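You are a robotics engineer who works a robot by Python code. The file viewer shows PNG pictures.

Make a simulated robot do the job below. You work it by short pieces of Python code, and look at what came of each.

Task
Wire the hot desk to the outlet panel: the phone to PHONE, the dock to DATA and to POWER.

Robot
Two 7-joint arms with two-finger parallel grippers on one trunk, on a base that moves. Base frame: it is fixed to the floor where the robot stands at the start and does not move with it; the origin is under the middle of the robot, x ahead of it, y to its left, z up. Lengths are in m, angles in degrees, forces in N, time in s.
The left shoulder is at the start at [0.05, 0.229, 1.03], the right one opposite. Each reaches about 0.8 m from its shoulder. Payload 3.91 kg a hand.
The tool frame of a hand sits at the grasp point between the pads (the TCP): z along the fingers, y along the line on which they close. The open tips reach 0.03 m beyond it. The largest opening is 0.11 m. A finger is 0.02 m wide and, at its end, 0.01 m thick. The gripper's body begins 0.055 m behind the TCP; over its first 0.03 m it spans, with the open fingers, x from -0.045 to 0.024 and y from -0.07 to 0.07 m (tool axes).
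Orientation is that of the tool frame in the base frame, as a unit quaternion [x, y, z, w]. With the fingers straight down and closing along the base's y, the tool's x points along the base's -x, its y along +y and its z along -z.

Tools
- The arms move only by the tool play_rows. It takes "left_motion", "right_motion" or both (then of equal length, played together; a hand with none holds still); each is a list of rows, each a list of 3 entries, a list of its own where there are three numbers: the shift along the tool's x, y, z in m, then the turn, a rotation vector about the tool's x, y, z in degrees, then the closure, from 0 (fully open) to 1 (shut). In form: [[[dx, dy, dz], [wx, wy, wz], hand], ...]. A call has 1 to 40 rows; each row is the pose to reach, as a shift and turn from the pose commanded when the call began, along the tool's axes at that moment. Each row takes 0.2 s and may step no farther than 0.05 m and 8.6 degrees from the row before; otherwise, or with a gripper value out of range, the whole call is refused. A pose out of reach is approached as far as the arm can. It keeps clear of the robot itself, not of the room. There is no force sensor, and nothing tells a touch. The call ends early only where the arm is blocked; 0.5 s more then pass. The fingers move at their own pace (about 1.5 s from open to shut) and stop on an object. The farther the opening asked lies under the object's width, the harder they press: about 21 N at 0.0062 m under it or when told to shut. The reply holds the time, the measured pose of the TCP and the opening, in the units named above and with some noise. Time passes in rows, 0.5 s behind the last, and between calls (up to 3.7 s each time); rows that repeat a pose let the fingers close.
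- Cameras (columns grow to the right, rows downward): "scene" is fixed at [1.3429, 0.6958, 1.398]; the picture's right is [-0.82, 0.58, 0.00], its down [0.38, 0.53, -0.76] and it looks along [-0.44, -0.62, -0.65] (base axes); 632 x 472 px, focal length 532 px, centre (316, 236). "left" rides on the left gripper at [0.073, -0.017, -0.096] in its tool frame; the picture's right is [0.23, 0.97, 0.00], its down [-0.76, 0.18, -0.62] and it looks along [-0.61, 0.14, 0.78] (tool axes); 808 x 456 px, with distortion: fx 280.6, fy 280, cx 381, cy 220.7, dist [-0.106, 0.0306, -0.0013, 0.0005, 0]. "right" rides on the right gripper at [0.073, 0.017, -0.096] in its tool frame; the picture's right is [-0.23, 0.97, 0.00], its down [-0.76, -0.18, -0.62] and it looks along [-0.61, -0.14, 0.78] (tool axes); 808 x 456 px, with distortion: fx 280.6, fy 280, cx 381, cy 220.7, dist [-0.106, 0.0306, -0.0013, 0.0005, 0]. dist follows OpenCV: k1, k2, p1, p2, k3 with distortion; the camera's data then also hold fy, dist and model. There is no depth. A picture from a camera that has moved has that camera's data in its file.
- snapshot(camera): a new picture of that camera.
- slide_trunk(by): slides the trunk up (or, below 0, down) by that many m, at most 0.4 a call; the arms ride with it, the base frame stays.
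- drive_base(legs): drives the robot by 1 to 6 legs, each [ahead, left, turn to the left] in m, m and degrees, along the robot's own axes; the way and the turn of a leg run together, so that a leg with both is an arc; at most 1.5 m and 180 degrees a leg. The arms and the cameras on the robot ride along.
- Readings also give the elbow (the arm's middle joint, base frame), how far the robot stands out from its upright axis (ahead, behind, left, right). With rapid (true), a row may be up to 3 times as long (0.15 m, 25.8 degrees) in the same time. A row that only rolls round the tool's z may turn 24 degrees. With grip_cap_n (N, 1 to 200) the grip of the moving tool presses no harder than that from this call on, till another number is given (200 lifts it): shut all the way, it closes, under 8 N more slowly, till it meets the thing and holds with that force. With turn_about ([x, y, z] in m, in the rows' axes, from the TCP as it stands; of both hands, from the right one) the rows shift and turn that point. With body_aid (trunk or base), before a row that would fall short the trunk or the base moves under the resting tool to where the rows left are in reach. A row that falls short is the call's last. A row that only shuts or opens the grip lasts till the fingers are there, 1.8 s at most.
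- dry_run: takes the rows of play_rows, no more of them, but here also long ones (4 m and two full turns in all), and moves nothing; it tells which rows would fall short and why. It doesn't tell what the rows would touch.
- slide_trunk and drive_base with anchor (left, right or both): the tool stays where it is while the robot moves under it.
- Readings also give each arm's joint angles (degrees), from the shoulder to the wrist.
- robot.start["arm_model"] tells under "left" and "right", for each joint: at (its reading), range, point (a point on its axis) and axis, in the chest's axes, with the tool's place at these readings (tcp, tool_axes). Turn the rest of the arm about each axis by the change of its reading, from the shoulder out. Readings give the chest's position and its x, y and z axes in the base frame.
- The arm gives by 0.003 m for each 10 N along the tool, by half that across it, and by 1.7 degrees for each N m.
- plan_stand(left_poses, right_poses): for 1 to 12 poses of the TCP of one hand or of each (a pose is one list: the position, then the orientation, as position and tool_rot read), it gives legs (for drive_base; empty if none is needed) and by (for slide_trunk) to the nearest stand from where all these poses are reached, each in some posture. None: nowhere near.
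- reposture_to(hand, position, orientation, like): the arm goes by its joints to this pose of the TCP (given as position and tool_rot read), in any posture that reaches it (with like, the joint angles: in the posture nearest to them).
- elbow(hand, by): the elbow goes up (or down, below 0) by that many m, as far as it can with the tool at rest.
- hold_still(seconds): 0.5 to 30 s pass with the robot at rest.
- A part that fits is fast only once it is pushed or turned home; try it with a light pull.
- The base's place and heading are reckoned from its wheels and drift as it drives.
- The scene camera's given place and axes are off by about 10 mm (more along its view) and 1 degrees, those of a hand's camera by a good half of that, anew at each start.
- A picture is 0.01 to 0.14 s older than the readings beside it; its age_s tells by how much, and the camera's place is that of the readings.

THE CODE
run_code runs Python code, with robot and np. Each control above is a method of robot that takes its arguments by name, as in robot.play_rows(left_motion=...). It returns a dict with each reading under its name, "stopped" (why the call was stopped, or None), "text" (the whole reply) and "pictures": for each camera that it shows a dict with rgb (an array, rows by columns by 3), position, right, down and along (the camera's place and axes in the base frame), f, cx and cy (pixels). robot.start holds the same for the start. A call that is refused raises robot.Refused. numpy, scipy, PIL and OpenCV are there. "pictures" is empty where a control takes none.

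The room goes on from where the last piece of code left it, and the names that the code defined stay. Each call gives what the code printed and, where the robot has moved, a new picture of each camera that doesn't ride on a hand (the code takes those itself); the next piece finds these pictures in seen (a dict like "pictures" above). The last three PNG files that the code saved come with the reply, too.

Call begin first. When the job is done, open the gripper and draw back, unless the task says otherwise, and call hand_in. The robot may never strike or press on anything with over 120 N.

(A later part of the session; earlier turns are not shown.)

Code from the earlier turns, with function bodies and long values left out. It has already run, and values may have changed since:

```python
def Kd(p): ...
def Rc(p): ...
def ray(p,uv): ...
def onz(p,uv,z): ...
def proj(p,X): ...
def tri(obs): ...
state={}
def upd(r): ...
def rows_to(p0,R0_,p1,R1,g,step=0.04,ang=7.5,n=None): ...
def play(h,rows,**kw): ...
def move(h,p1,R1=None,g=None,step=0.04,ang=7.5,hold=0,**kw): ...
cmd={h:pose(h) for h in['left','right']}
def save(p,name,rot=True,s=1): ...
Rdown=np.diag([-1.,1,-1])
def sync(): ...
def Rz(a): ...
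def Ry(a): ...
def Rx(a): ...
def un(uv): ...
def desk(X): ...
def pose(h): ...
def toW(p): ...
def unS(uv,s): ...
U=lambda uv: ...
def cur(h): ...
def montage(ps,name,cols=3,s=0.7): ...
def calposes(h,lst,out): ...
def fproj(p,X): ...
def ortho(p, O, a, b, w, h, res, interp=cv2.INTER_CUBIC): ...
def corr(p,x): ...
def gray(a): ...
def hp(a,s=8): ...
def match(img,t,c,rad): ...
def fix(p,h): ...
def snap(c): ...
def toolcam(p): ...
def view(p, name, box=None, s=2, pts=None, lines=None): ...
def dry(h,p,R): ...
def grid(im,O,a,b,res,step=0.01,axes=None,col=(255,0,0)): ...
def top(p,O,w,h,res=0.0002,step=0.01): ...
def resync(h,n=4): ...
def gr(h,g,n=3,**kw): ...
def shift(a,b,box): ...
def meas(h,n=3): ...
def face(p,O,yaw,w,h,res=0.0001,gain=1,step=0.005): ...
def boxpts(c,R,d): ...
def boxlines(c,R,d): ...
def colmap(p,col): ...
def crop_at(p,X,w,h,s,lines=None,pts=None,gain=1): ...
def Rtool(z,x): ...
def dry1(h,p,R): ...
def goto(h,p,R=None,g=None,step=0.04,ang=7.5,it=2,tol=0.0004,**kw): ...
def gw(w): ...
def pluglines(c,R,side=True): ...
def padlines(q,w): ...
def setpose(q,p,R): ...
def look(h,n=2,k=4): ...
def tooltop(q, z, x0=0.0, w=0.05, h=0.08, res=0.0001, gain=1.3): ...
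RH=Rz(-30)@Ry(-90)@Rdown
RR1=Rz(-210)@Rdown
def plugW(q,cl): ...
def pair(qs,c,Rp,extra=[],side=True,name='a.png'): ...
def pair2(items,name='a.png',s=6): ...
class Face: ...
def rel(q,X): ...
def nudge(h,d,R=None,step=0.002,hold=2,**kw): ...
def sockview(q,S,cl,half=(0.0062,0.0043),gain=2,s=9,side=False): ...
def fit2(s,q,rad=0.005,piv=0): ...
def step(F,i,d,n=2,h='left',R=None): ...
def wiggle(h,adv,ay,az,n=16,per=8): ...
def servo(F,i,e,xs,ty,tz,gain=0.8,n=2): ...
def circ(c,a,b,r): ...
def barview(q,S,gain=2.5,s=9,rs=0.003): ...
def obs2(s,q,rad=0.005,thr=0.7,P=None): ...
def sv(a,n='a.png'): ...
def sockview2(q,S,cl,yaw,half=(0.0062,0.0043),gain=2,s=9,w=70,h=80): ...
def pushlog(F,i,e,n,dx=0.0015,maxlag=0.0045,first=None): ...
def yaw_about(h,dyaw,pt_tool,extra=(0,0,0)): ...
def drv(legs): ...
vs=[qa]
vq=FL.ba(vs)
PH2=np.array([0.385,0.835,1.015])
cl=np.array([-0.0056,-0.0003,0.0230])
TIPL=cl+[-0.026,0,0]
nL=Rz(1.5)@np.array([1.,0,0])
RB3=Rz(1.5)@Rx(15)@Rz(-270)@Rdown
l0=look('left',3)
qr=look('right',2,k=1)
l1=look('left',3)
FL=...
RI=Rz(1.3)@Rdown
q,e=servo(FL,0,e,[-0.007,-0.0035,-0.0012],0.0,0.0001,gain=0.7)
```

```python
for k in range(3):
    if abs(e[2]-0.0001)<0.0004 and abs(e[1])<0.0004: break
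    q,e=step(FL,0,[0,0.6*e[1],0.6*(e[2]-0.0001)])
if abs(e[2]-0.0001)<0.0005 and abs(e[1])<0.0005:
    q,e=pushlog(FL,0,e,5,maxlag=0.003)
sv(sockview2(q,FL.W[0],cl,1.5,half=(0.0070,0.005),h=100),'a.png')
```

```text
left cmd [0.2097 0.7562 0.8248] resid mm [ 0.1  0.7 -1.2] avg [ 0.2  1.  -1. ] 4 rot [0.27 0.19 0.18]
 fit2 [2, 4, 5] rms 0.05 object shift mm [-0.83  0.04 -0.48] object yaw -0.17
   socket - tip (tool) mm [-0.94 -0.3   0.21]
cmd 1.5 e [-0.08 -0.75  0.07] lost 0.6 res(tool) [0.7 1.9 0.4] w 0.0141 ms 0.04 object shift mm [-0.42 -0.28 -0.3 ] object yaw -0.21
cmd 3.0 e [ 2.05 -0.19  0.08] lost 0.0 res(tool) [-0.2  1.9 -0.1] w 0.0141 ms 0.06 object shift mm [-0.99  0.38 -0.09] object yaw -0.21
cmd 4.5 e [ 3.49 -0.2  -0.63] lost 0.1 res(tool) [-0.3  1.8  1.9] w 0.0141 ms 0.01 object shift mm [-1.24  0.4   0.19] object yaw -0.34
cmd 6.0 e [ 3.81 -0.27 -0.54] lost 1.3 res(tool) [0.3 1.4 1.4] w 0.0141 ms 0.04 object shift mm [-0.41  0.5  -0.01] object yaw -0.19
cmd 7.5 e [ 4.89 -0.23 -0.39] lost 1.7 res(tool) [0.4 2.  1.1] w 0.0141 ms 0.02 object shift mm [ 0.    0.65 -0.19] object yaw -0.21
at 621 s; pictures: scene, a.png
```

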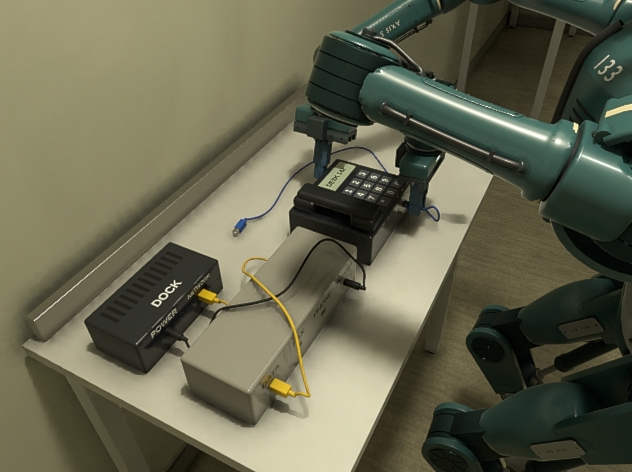

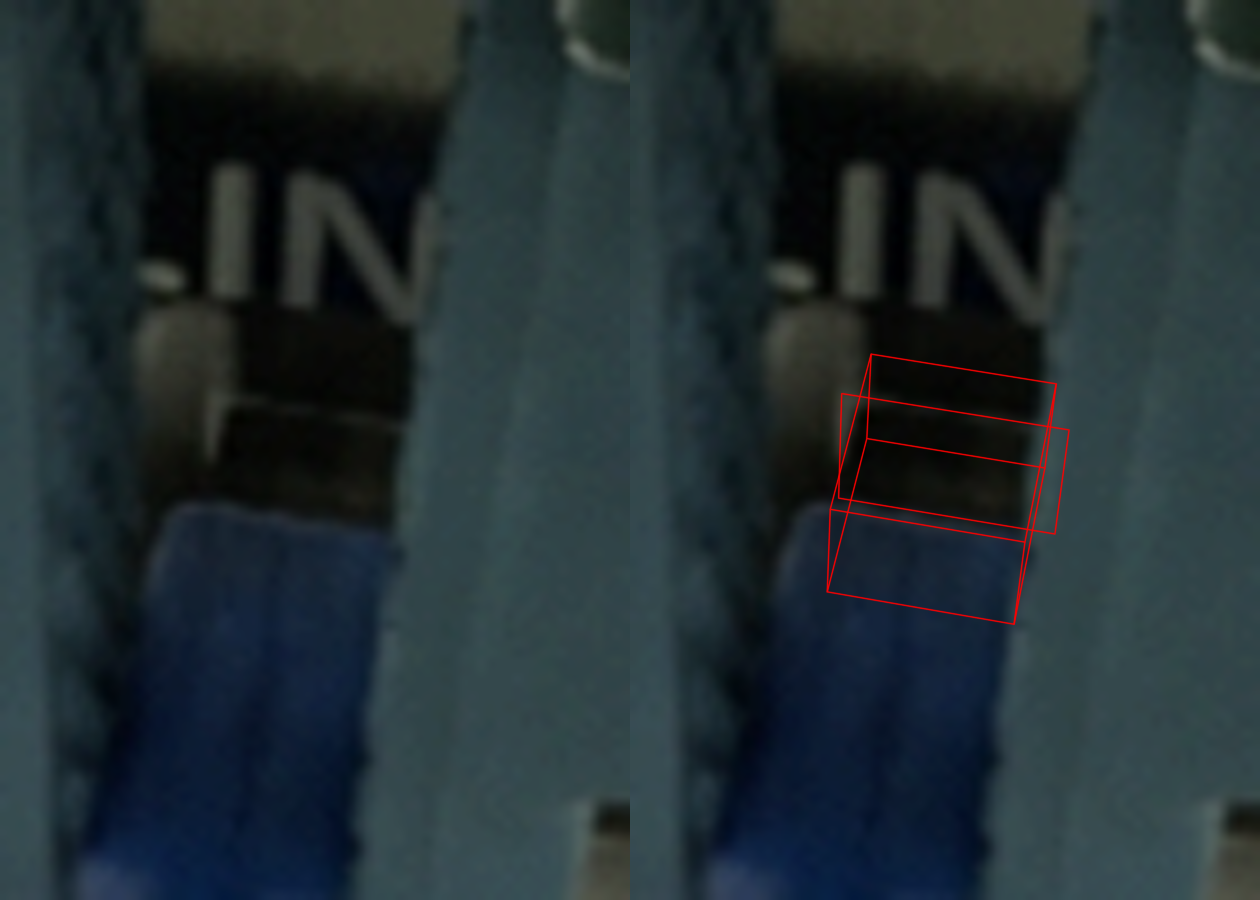

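```python
q,e=pushlog(FL,0,e,6,dx=0.0013,maxlag=0.0035,first=[-0.0002,-0.0002])
print('right res',(pose('right')[0]-cmd['right'][0])*1000)
sv(sockview2(q,FL.W[0],cl,1.5,half=(0.0070,0.005),h=100),'a.png')
```

```text
cmd 1.3 e [ 6.68  0.06 -0.45] lost -0.5 res(tool) [1.9 1.7 0.4] w 0.0141 ms 0.05 object shift mm [-0.76  0.6   0.01] object yaw -0.11
cmd 2.6 e [ 6.99  0.2  -0.12] lost 0.5 res(tool) [2.  0.2 1.1] w 0.0141 ms 0.02 object shift mm [-0.11  0.35 -0.26] object yaw -0.06
cmd 3.9 e [ 7.99  0.19 -0.55] lost 0.8 res(tool) [2.2 0.1 1.1] w 0.0141 ms 0.07 object shift mm [-0.12  0.17  0.11] object yaw -0.20
cmd 5.2 e [ 8.44  0.14 -0.55] lost 1.7 res(tool) [3.2 1.  0.8] w 0.0141 rms 0.13 object shift mm [ 0.37 -0.1   0.03] object yaw 0.02
cmd 6.5 e [ 8.48  0.17 -0.24] lost 2.9 res(tool) [4.3 0.4 1.8] w 0.0141 rms 0.03 object shift mm [ 1.21 -0.28 -0.38] object yaw 0.04
cmd 7.8 e [ 8.86  0.14 -0.2 ] lost 3.8 res(tool) [2.6 0.3 2.5] w 0.0141 rms 0.06 object shift mm [ 1.75 -0.28 -0.93] object yaw 0.00
right res [0.8357 1.7911 0.1   ]
at 625 s; pictures: scene, a.png
```

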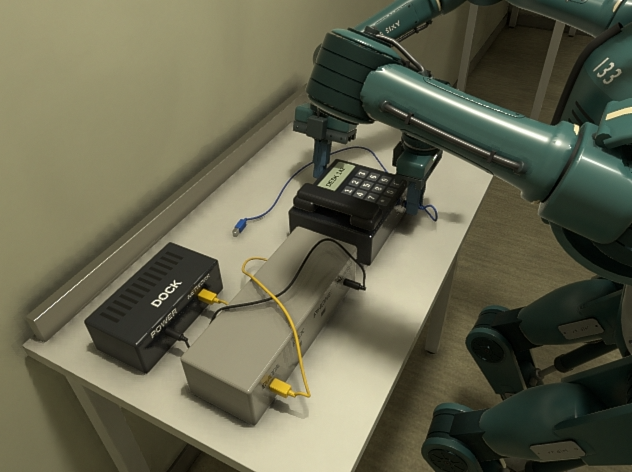

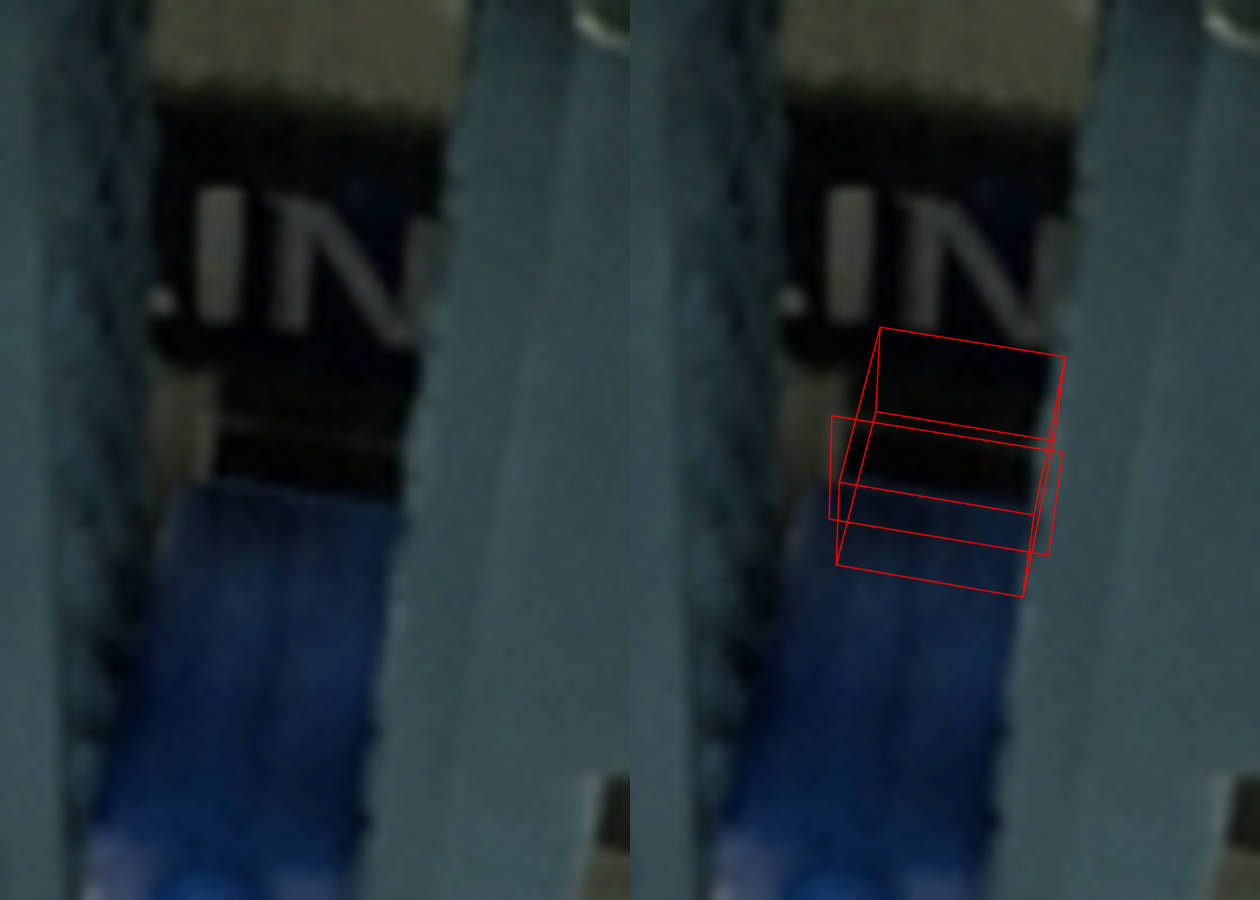

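```python
move('right',cmd['right'][0]-0.001*nL,step=0.0015,hold=1)
q,e=step(FL,0,[0,0,0])
q,e=pushlog(FL,0,e,5,dx=0.0012,maxlag=0.002)
sv(sockview2(q,FL.W[0],cl,1.5,half=(0.0070,0.005),h=100),'a.png')
```

```text
left cmd [0.225  0.7563 0.825 ] resid mm [-2.8  0.5 -3.1] avg [-2.5  0.5 -1.9] 4 rot [ 0.16  0.43 -0.08]
 fit2 [2, 4, 5] rms 0.10 object shift mm [ 1.63 -0.29 -0.76] object yaw -0.01
   socket - tip (tool) mm [ 8.96  0.11 -0.39]
cmd 1.2 e [ 9.35  0.09 -0.26] lost 0.8 res(tool) [0.5 0.3 1.5] w 0.0141 rms 0.09 object shift mm [ 2.81 -0.34 -0.9 ] object yaw 0.37
cmd 2.4 e [ 9.3   0.08 -0.12] lost 2.1 res(tool) [ 0.5 -0.2  1.6] w 0.0141 rms 0.05 object shift mm [ 4.28 -0.38 -1.13] object yaw 0.51
at 628 s; pictures: scene, a.png
```

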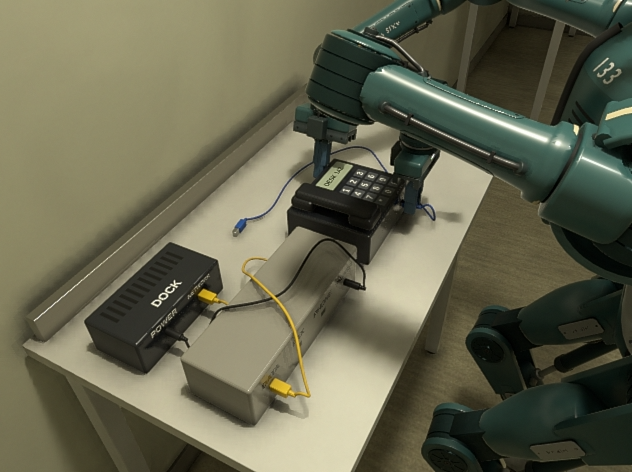

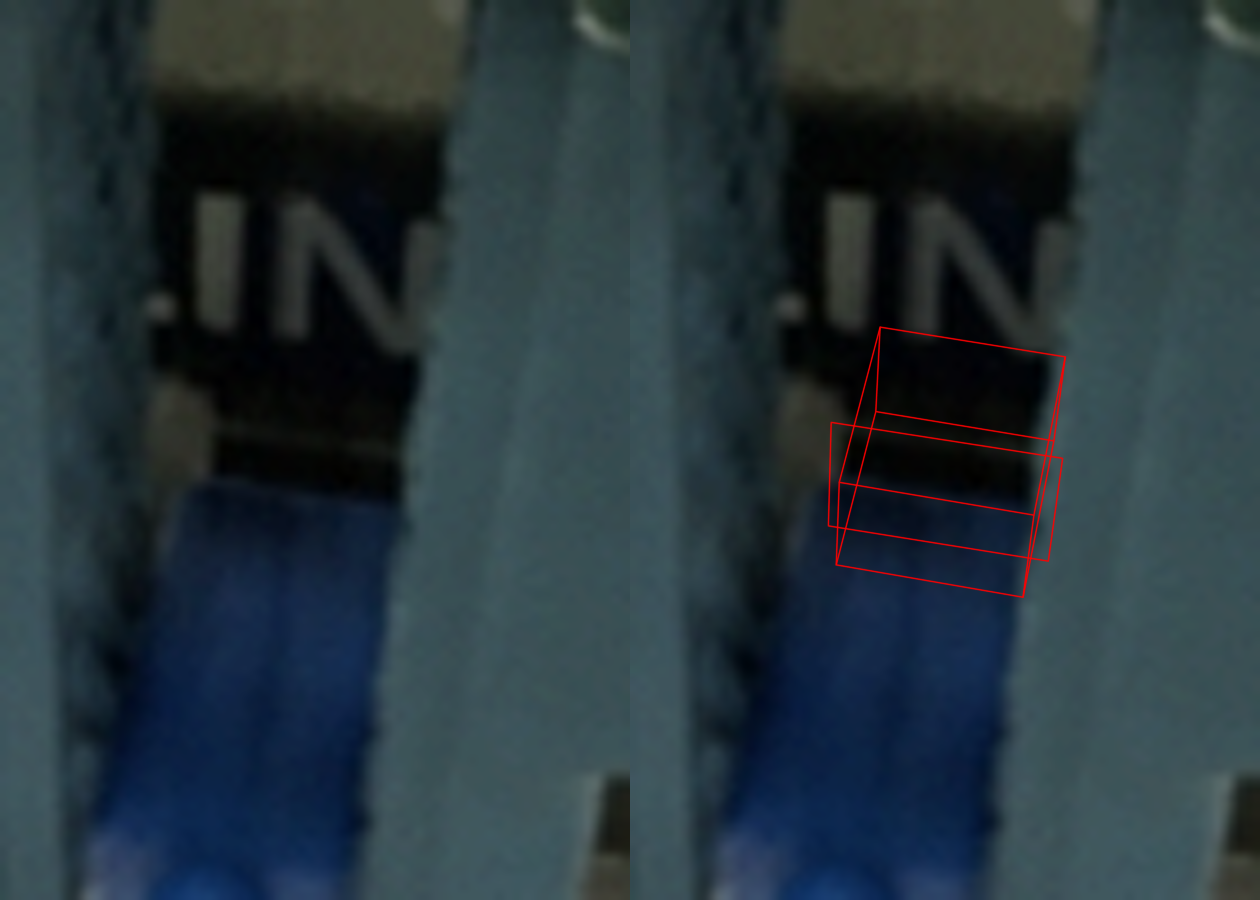

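```python
qr=look('right',2,k=1)
sv(top(qr,np.array([0.41,0.76,0.820]),0.1,0.08,0.0001,0.005),'b.png')
for k in range(3):
    move('right',cmd['right'][0]-0.0013*nL,step=0.0015,hold=2)
    print('right res',(pose('right')[0]-cmd['right'][0])*1000)
    q=look('left',2,k=1);q=fit2(FL,q,piv=0,rad=0.008);e=rel(q,FL.W[0])-TIPL;print(e*1000)
    if e[0]>0.0108: break
sv(sockview2(q,FL.W[0],cl,1.5,half=(0.0070,0.005),h=100),'a.png')
```

```text
right cmd [0.4165 0.7518 0.831 ] resid mm [1.7 2.3 0.8] avg [1.7 2.3 0.8] 1 rot [ 0.22  0.1  -0.39]
right res [1.882  1.8336 1.    ]
left cmd [0.2274 0.7564 0.825 ] resid mm [-1.1  0.2 -1.5] avg [-1.1  0.2 -1.5] 1 rot [ 0.11  0.34 -0.  ]
 fit2 [2, 4] rms 0.00 object shift mm [ 4.31 -0.71  0.25] object yaw 0.05
[10.1894 -0.0411 -0.8576]
right res [3.0931 1.9143 1.    ]
left cmd [0.2274 0.7564 0.825 ] resid mm [-1.1  0.2 -1.5] avg [-1.1  0.2 -1.5] 1 rot [0.13 0.35 0.02]
 fit2 [2, 4] rms 0.00 object shift mm [ 4.46 -0.67  0.02] object yaw 0.11
[10.0017 -0.0211 -0.6333]
right res [3.7301 0.2628 0.3   ]
left cmd [0.2274 0.7564 0.825 ] resid mm [-3.2  0.8 -1.1] avg [-3.2  0.8 -1.1] 1 rot [ 0.13  0.44 -0.05]
 fit2 [2, 4, 5] rms 0.16 object shift mm [2.7  0.11 0.05] object yaw -0.17
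[ 9.6174  0.1466 -0.3852]
at 630 s; pictures: scene, b.png, a.png
```

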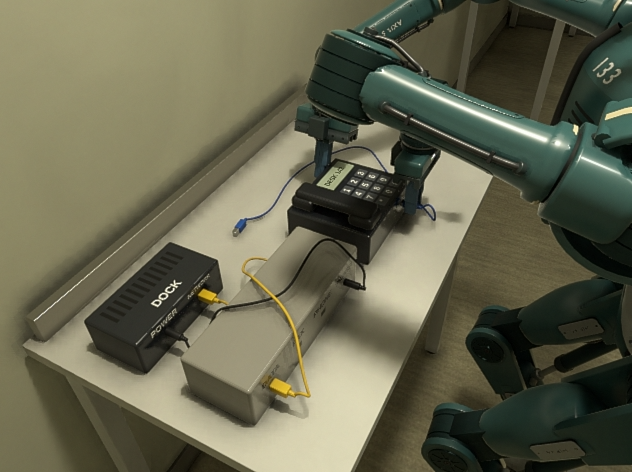

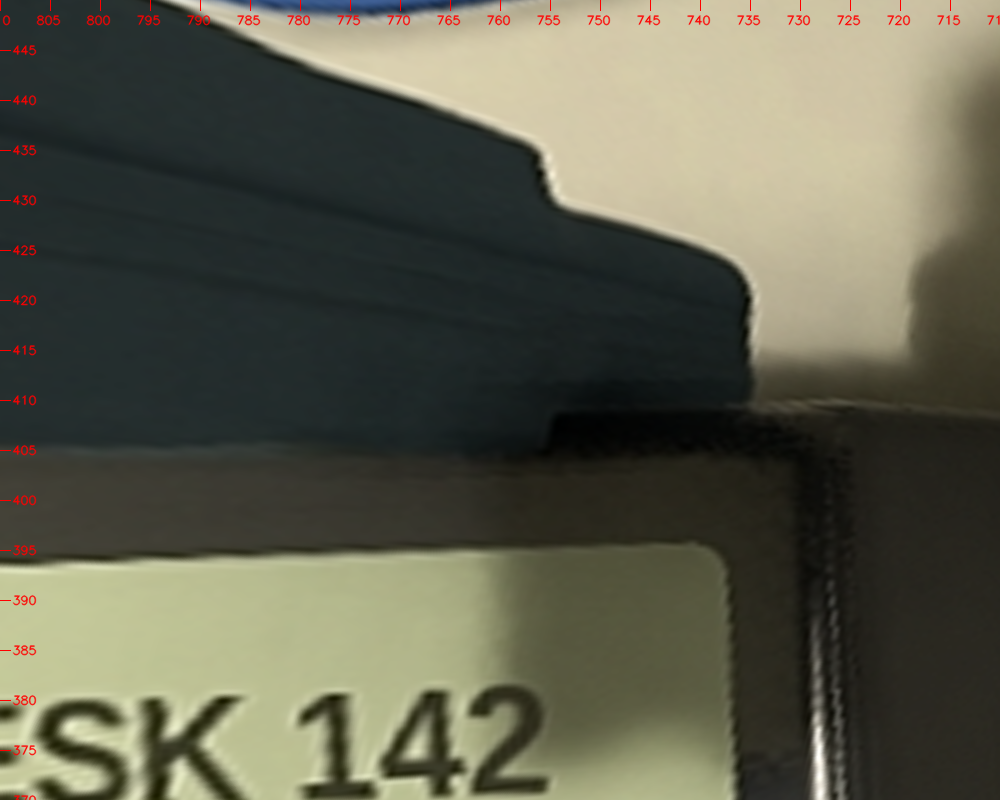

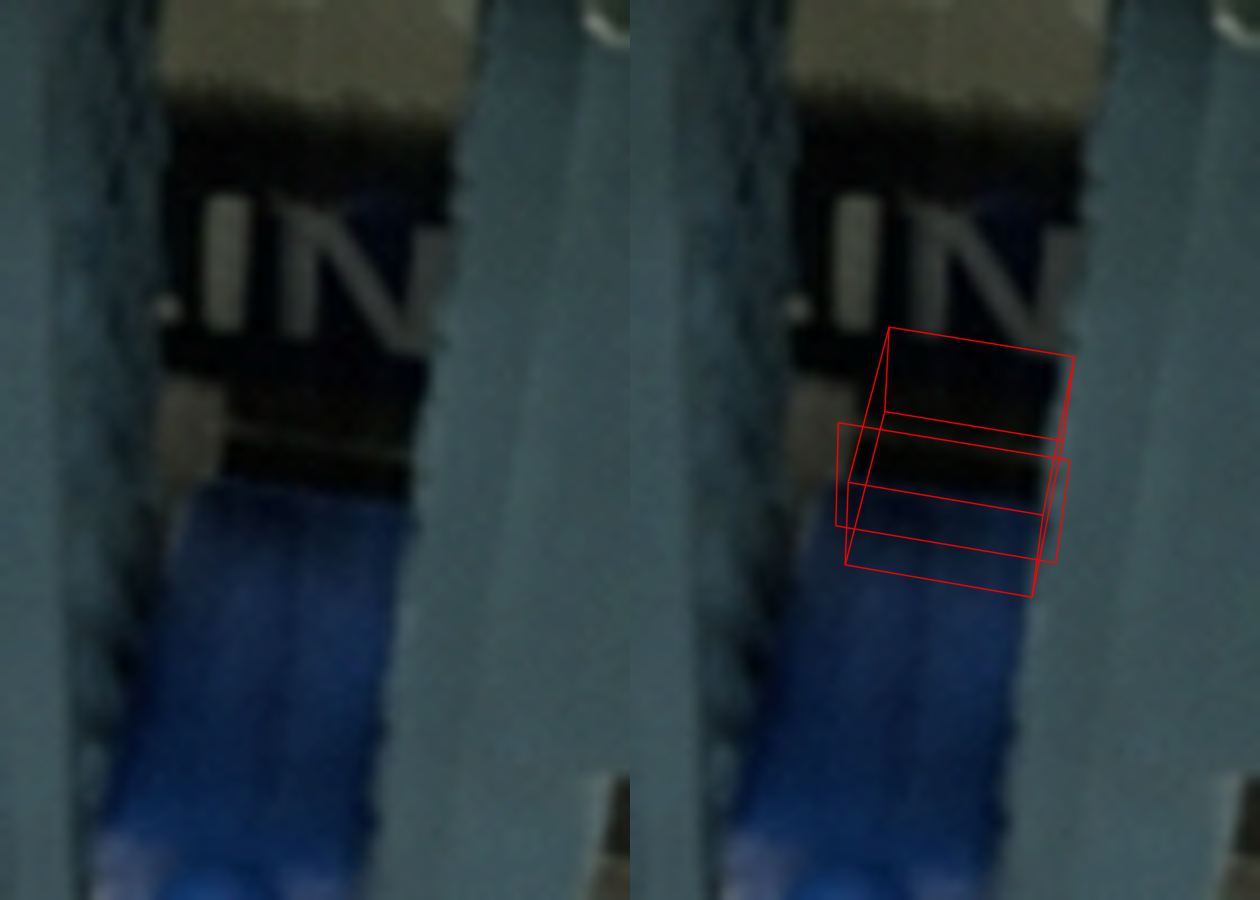

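```python
q,e=pushlog(FL,0,e,4,dx=0.0011,maxlag=0.003)
sv(sockview2(q,FL.W[0],cl,1.5,half=(0.0070,0.005),h=100),'a.png')
```

```text
cmd 1.1 e [ 9.63  0.13 -0.46] lost 1.1 res(tool) [3.9 0.4 0.7] w 0.0141 ms 0.15 object shift mm [ 4.47 -0.11 -0.25] object yaw -0.16
cmd 2.2 e [11.68  0.17 -0.55] lost 0.1 res(tool) [3.6 0.3 2. ] w 0.0141 ms 0.19 object shift mm [ 2.98  0.11 -0.07] object yaw -0.18
cmd 3.3 e [12.3   0.17 -0.4 ] lost 0.6 res(tool) [4.2 0.3 2. ] w 0.0141 ms 0.17 object shift mm [ 2.69  0.34 -0.35] object yaw -0.21
cmd 4.4 e [13.45  0.17 -0.36] lost 0.6 res(tool) [3.6 1.  2.6] w 0.0141 ms 0.08 object shift mm [ 2.63  0.46 -0.55] object yaw -0.15
at 633 s; pictures: scene, a.png
```

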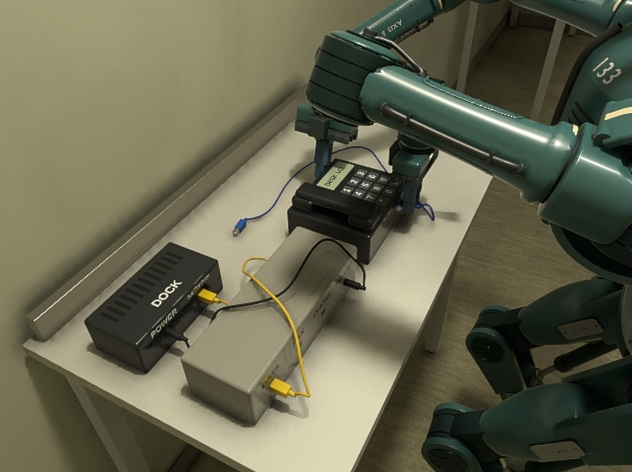

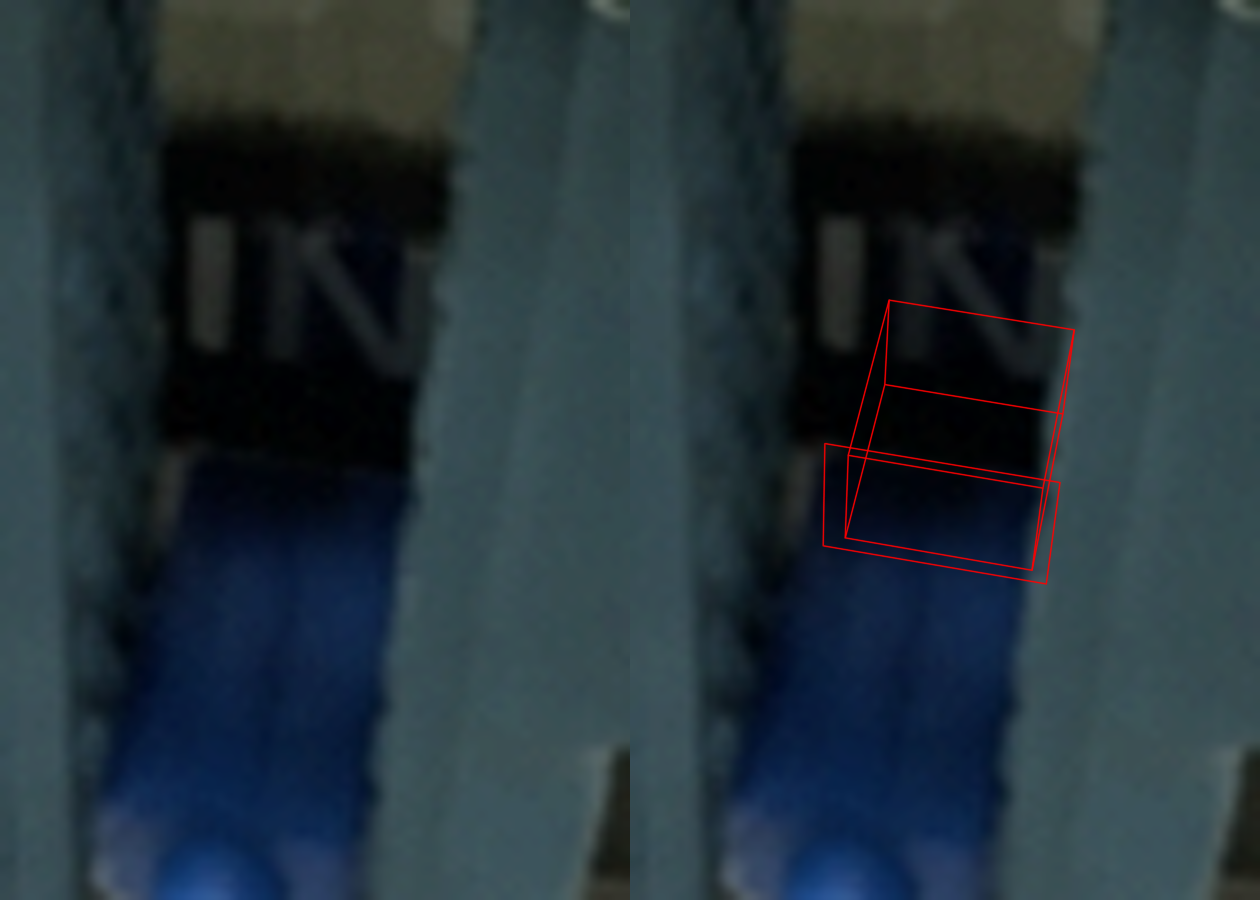

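```python
q,e=pushlog(FL,0,e,2,dx=0.001,maxlag=0.003)
e_home=e.copy()
```

```text
cmd 1.0 e [13.83  0.17 -0.34] lost 0.6 res(tool) [3.8 0.9 1.9] w 0.0141 ms 0.13 object shift mm [ 3.38  0.58 -0.67] object yaw -0.16
cmd 2.0 e [13.82  0.13 -0.24] lost 1.6 res(tool) [4.1 0.8 0.9] w 0.0141 ms 0.15 object shift mm [ 4.14  0.56 -0.57] object yaw -0.11
at 634 s; pictures: scene
```

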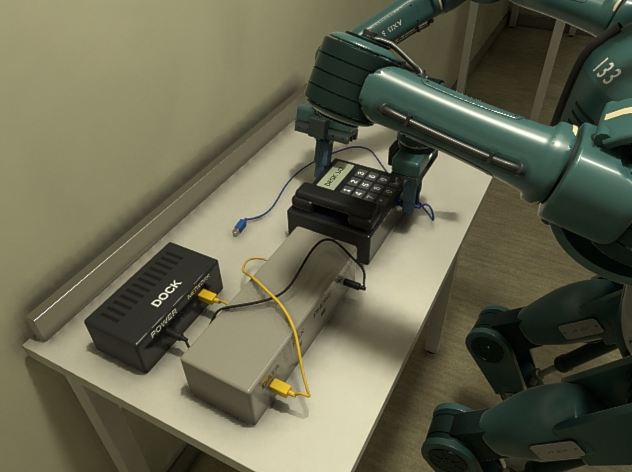

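```python
nudge('left',[0.002,0,0],hold=0)
move('right',cmd['right'][0]+0.003*nL,step=0.0015,hold=0)
nudge('left',[0.002,0,0],hold=0)
move('right',cmd['right'][0]+0.012*nL,step=0.003,hold=0)
def chk(F,i,d):
    nudge('left',d);q=look('left',2,k=1);q=fit2(F,q,piv=i,rad=0.008);e=rel(q,F.W[i])-TIPL;print('   e',np.round(e*1000,2));return q,e
q,e=chk(FL,0,[0.0008,0,0])
for k in range(2): q,e=chk(FL,0,[0.0015,0,0])
```

```text
left cmd [0.229  0.7564 0.825 ] resid mm [ 0.8  1.1 -1.8] avg [ 0.8  1.1 -1.8] 1 rot [ 0.14 -0.37  0.07]
 fit2 [2, 4, 5] rms 0.16 object shift mm [ 4.35  0.35 -0.44] object yaw 0.17
   e [13.83  0.12 -0.33]
left cmd [0.2275 0.7564 0.825 ] resid mm [ 1.   1.9 -2.2] avg [ 1.   1.9 -2.2] 1 rot [ 0.15 -0.34  0.16]
 fit2 [2, 4, 5] rms 0.09 object shift mm [ 3.17  1.16 -0.89] object yaw -0.17
   e [13.78  0.17 -0.29]
left cmd [0.226  0.7563 0.825 ] resid mm [ 0.4  2.2 -2.9] avg [ 0.4  2.2 -2.9] 1 rot [ 0.31 -0.36  0.08]
 fit2 [2, 4, 5] rms 0.05 object shift mm [ 0.97  1.54 -1.33] object yaw -0.74
   e [13.89  0.28 -0.48]
at 639 s; pictures: scene
```

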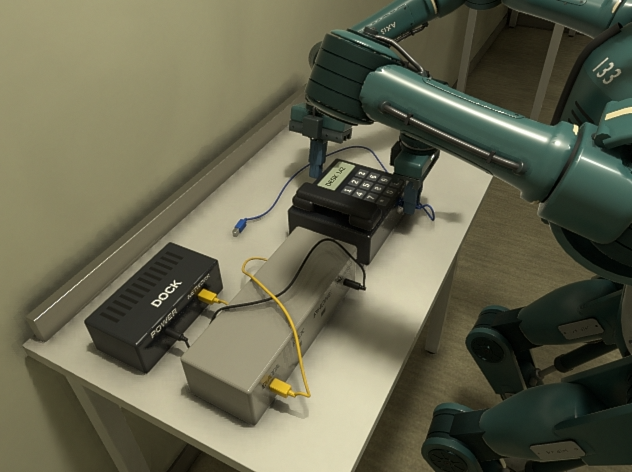

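```python
q,e=chk(FL,0,[-0.0015,0,0])
gr('left',gw(0.026),3)
p=cmd['right'][0];move('right',p-0.10*RB3[:,2],step=0.015)
move('right',[0.38,0.50,1.08],Rz(-230)@Rdown,g=gw(0.03),step=0.03)
p=cmd['left'][0];move('left',p+[-0.002,0,0.05],step=0.008)
move('left',p+[-0.025,0,0.09],step=0.02,hold=1)
ql=look('left',2);sv(ql['rgb'],'l.png')
qr=look('right',2);sv(qr['rgb'],'r.png')
```

```text
left cmd [0.2275 0.7564 0.825 ] resid mm [-1.1  1.5 -3.2] avg [-1.1  1.5 -3.2] 1 rot [ 0.3  -0.14  0.17]
 fit2 [2, 4, 5] rms 0.05 object shift mm [ 0.99  1.   -1.84] object yaw -0.60
   e [13.82  0.27 -0.32]
width 0.0261
left cmd [0.2025 0.7564 0.915 ] resid mm [-0.7 -0.1  1.1] avg [-0.7 -0.1  1.1] 1 rot [ 0.2  -0.27  0.25]
right cmd [0.38 0.5  1.08] resid mm [-0.5  1.2 -1.5] avg [-0.5  1.2 -1.5] 1 rot [ 0.21  0.66 -0.56]
at 648 s; pictures: scene, l.png, r.png
```

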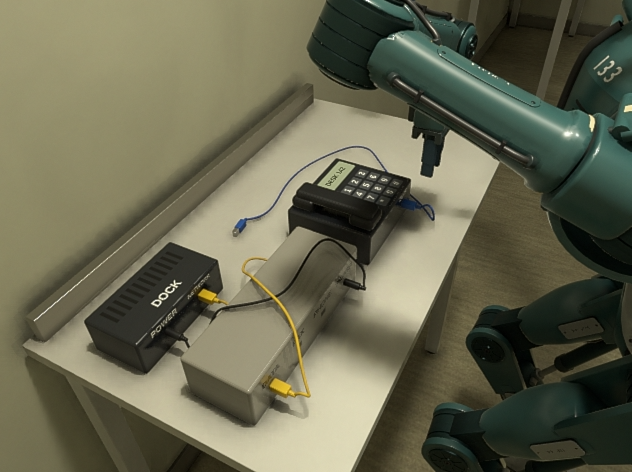

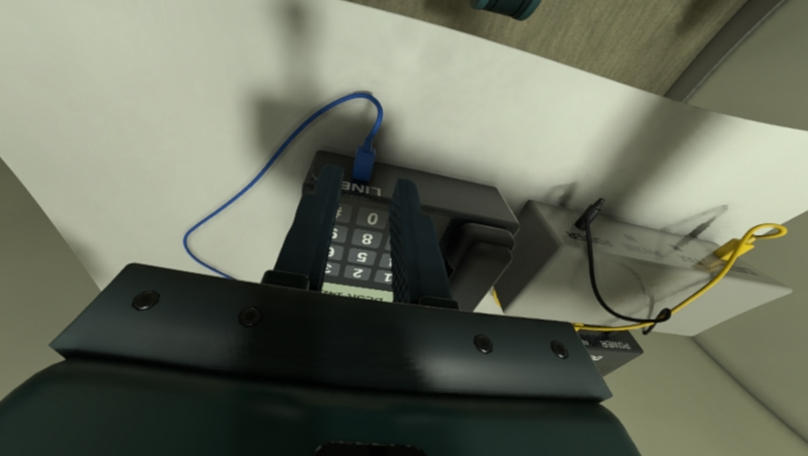

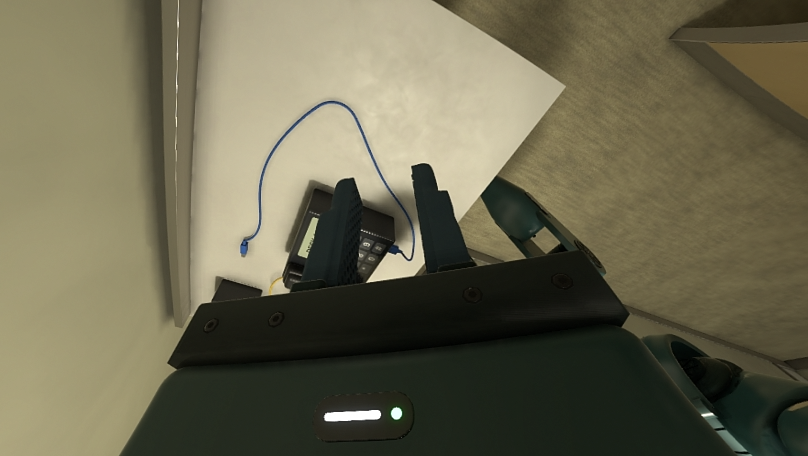

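```python
move('left',[0.22,0.78,0.99],step=0.03)
move('left',[0.48,0.925,0.97],Rz(96)@Rdown,step=0.03)
move('left',[0.49,0.92,0.88],Rz(96)@Rdown,step=0.02,hold=2)
q=look('left',2,k=1);sv(q['rgb'],'l.png')
sv(top(q,np.array([0.49,0.91,0.776]),0.1,0.08,0.0001,0.005),'a.png')
print(state['left_joint angles'])
print(dry1('left',[0.495,0.918,0.793],Rz(96)@Rdown))
```

```text
left cmd [0.49 0.92 0.88] resid mm [0.1 0.1 0. ] avg [0.1 0.1 0. ] 1 rot [-0.15 -0.06 -0.08]
[98.2, 8.1, -120.4, 43.9, 117.3, -76.3, 126.2]
every row is in reach
at 654 s; pictures: scene, l.png, a.png
```

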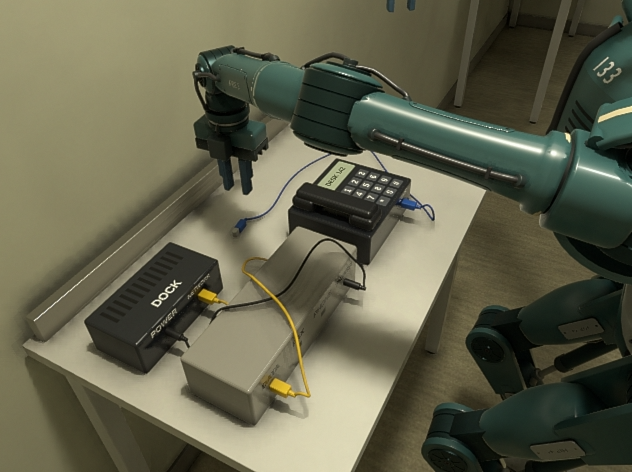

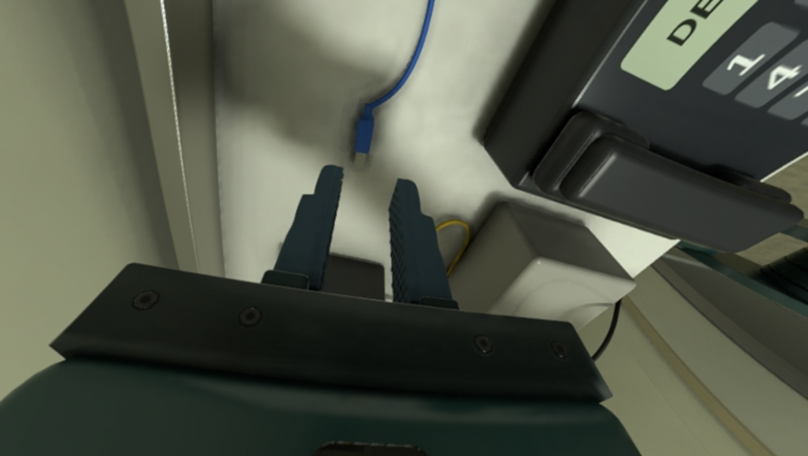

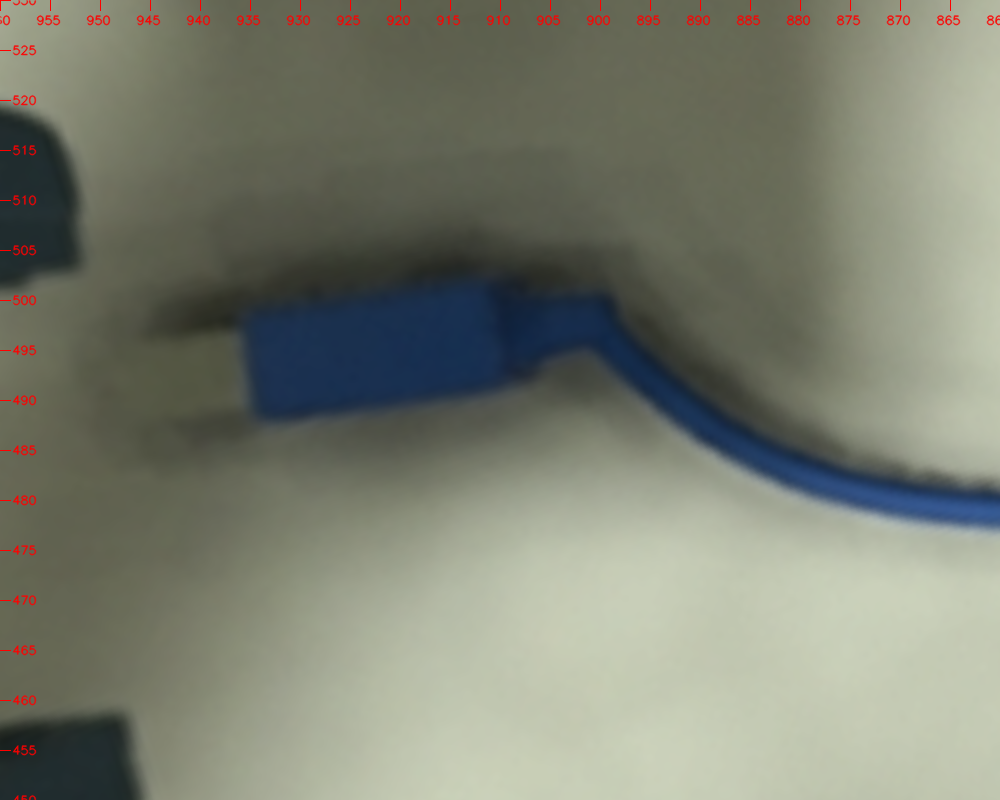

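```python
Rg=Rz(97.3)@Rdown
pb=np.array([0.495,0.9222,0.7692])
pT=pb-Rg@np.array([-0.004,0,0.0248]);print(pT)
move('left',pT+[0,0,0.05],Rg,step=0.01)
move('left',pT+[0,0,0.02],Rg,step=0.01,hold=2)
q=look('left',2,k=1)
sv(tooltop(q,q['tool'][0][2]-0.7763,w=0.06,h=0.09))
print(state['left_joint angles'])
```

```text
[0.4955 0.9182 0.794 ]
left cmd [0.4955 0.9182 0.814 ] resid mm [-0.5  0.2  0.3] avg [-0.5  0.2  0.3] 1 rot [-0.23 -0.03 -0.28]
[89.7, 5.0, -119.7, 36.1, 114.7, -72.6, 124.3]
at 656 s; pictures: scene, a.png
```

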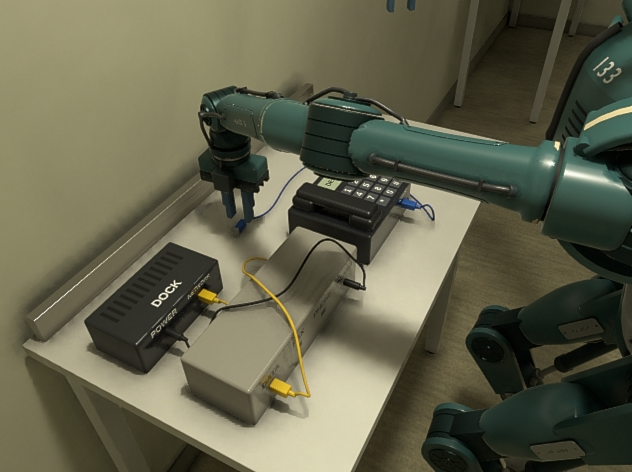

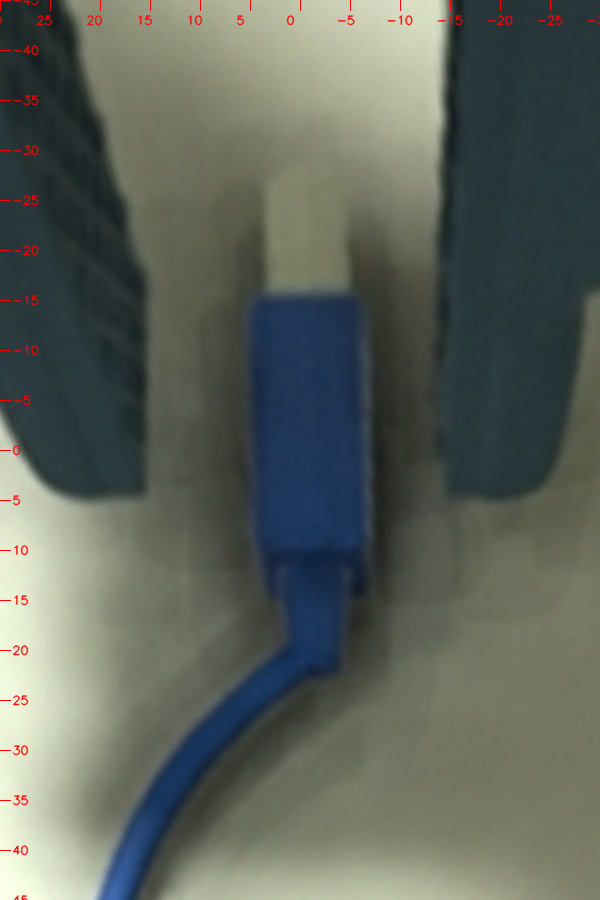

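```python
nudge('left',[0.0005,-0.0004,0.02],step=0.004,hold=2)
q=look('left',2,k=1);zg=q['tool'][0][2]
gr('left',1,3)
assert 0.0100<state['left_grip_width']<0.012
p,R=cmd['left']
move('left',p+[0.0,0,0.05],step=0.008,hold=1)
q=look('left',2,k=1)
sv(tooltop(q,zg-0.7763,w=0.06,h=0.09),'c.png')
move('left',[0.47,0.89,0.93],Rz(85)@Rdown,step=0.01)
move('left',[0.42,0.85,1.0],Rz(20)@Ry(-30)@Rdown,step=0.01,ang=5)
move('left',PH2,RH,step=0.01,ang=5,hold=2)
cl=np.array([-0.0045,0,zg-0.7692]);print(cl)
ql=look('left',3,k=1)
c,Rp=plugW(ql,cl)
tipend=c+Rp@[0.026,0,0];print(tipend)
move('right',[0.33,0.65,1.14],RR1,step=0.03)
move('right',tipend+[0,0,0.09],RR1,step=0.03,hold=1)
move('right',tipend+[0,0,0.046],RR1,g=gw(0.02),step=0.01,hold=3)
ql=look('left',2);qr=look('right',2,k=1)
c,Rp=plugW(ql,cl)
pair2([(ql,True),(qr,True)])
zt=rel(qr,c+Rp@[0.013,0,0])[2];print(rel(qr,c+Rp@[0.013,0,0]))
sv(tooltop(qr,zt,w=0.05,h=0.05),'b.png')
```

```text
left cmd [0.496  0.9178 0.794 ] resid mm [1.  1.4 0.1] avg [1.  1.4 0.1] 1 rot [-0.16 -0.09 -0.28]
width 0.0112
left cmd [0.496  0.9178 0.844 ] resid mm [-0.5 -1.   0.2] avg [-0.5 -1.   0.2] 1 rot [-0.19 -0.05 -0.23]
[-0.0045  0.      0.0249]
left cmd [0.385 0.835 1.015] resid mm [-1.2 -1.3 -0.7] avg [-1.2 -1.3 -0.7] 1 rot [ 0.06  0.03 -0.11]
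[0.4054 0.8212 1.0447]
left cmd [0.385 0.835 1.015] resid mm [-1.2 -1.3 -0.6] avg [-1.2 -1.3 -0.6] 1 rot [ 0.07  0.08 -0.08]
right cmd [0.4054 0.8212 1.0907] resid mm [1.1 0.3 2.4] avg [1.1 0.3 2.4] 1 rot [-0.    0.52 -0.73]
[-0.0003  0.0005  0.0613]
at 676 s; pictures: scene, c.png, a.png, b.png
```

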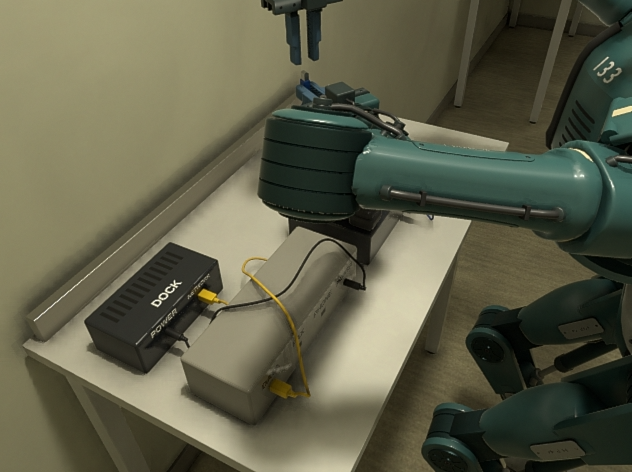

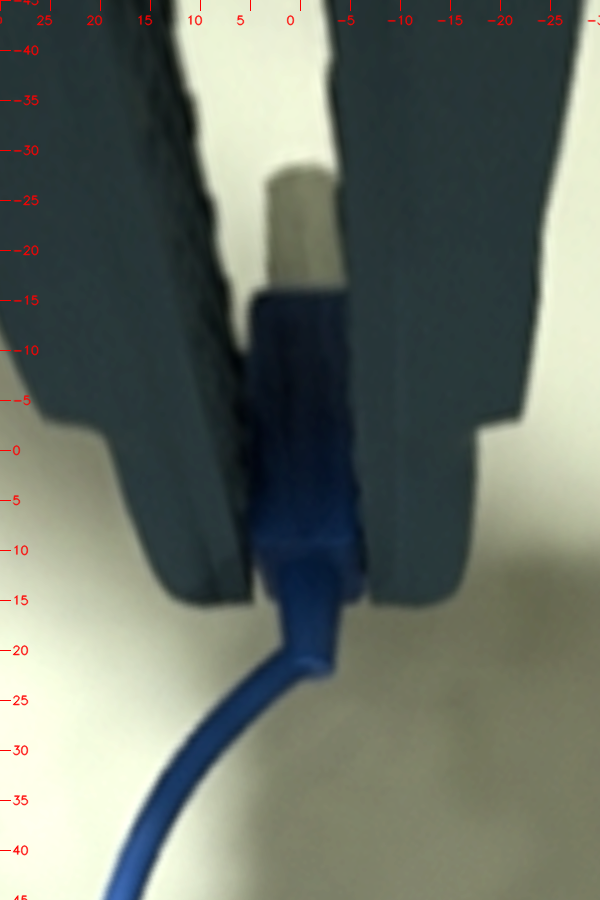

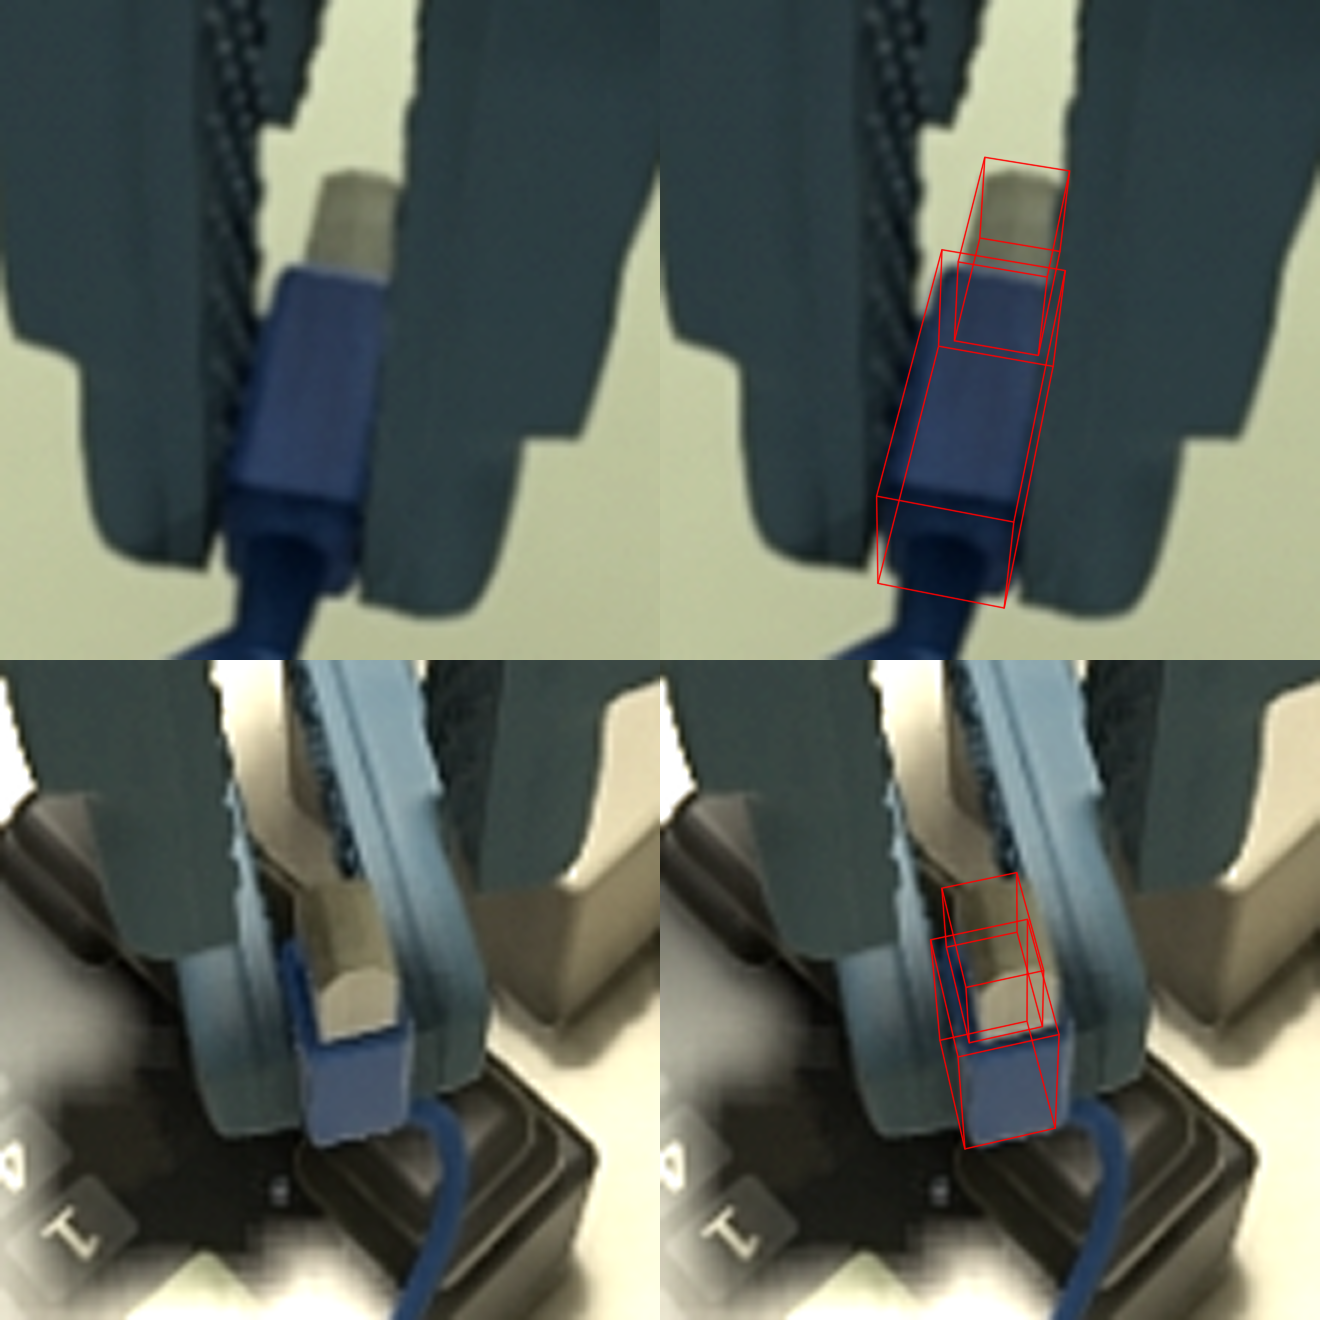

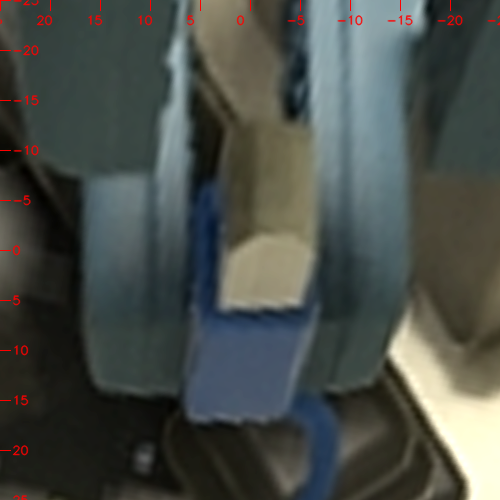

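```python
nudge('right',[0,0.0003,0.0285],step=0.005,hold=3)
ql=look('left',2);qr=look('right',2,k=1)
c,Rp=plugW(ql,cl)
zt=rel(qr,c+Rp@[0.013,0,0])[2];print(rel(qr,c+Rp@[0.013,0,0]))
sv(tooltop(qr,zt,w=0.05,h=0.05),'b.png')
```

```text
left cmd [0.385 0.835 1.015] resid mm [-1.2 -1.3 -0.6] avg [-1.2 -1.3 -0.6] 1 rot [ 0.07  0.08 -0.08]
right cmd [0.4052 0.8209 1.0622] resid mm [0.1 1.7 0.6] avg [0.1 1.7 0.6] 1 rot [ 0.03  0.41 -0.76]
[0.0009 0.0011 0.031 ]
at 678 s; pictures: scene, b.png
```

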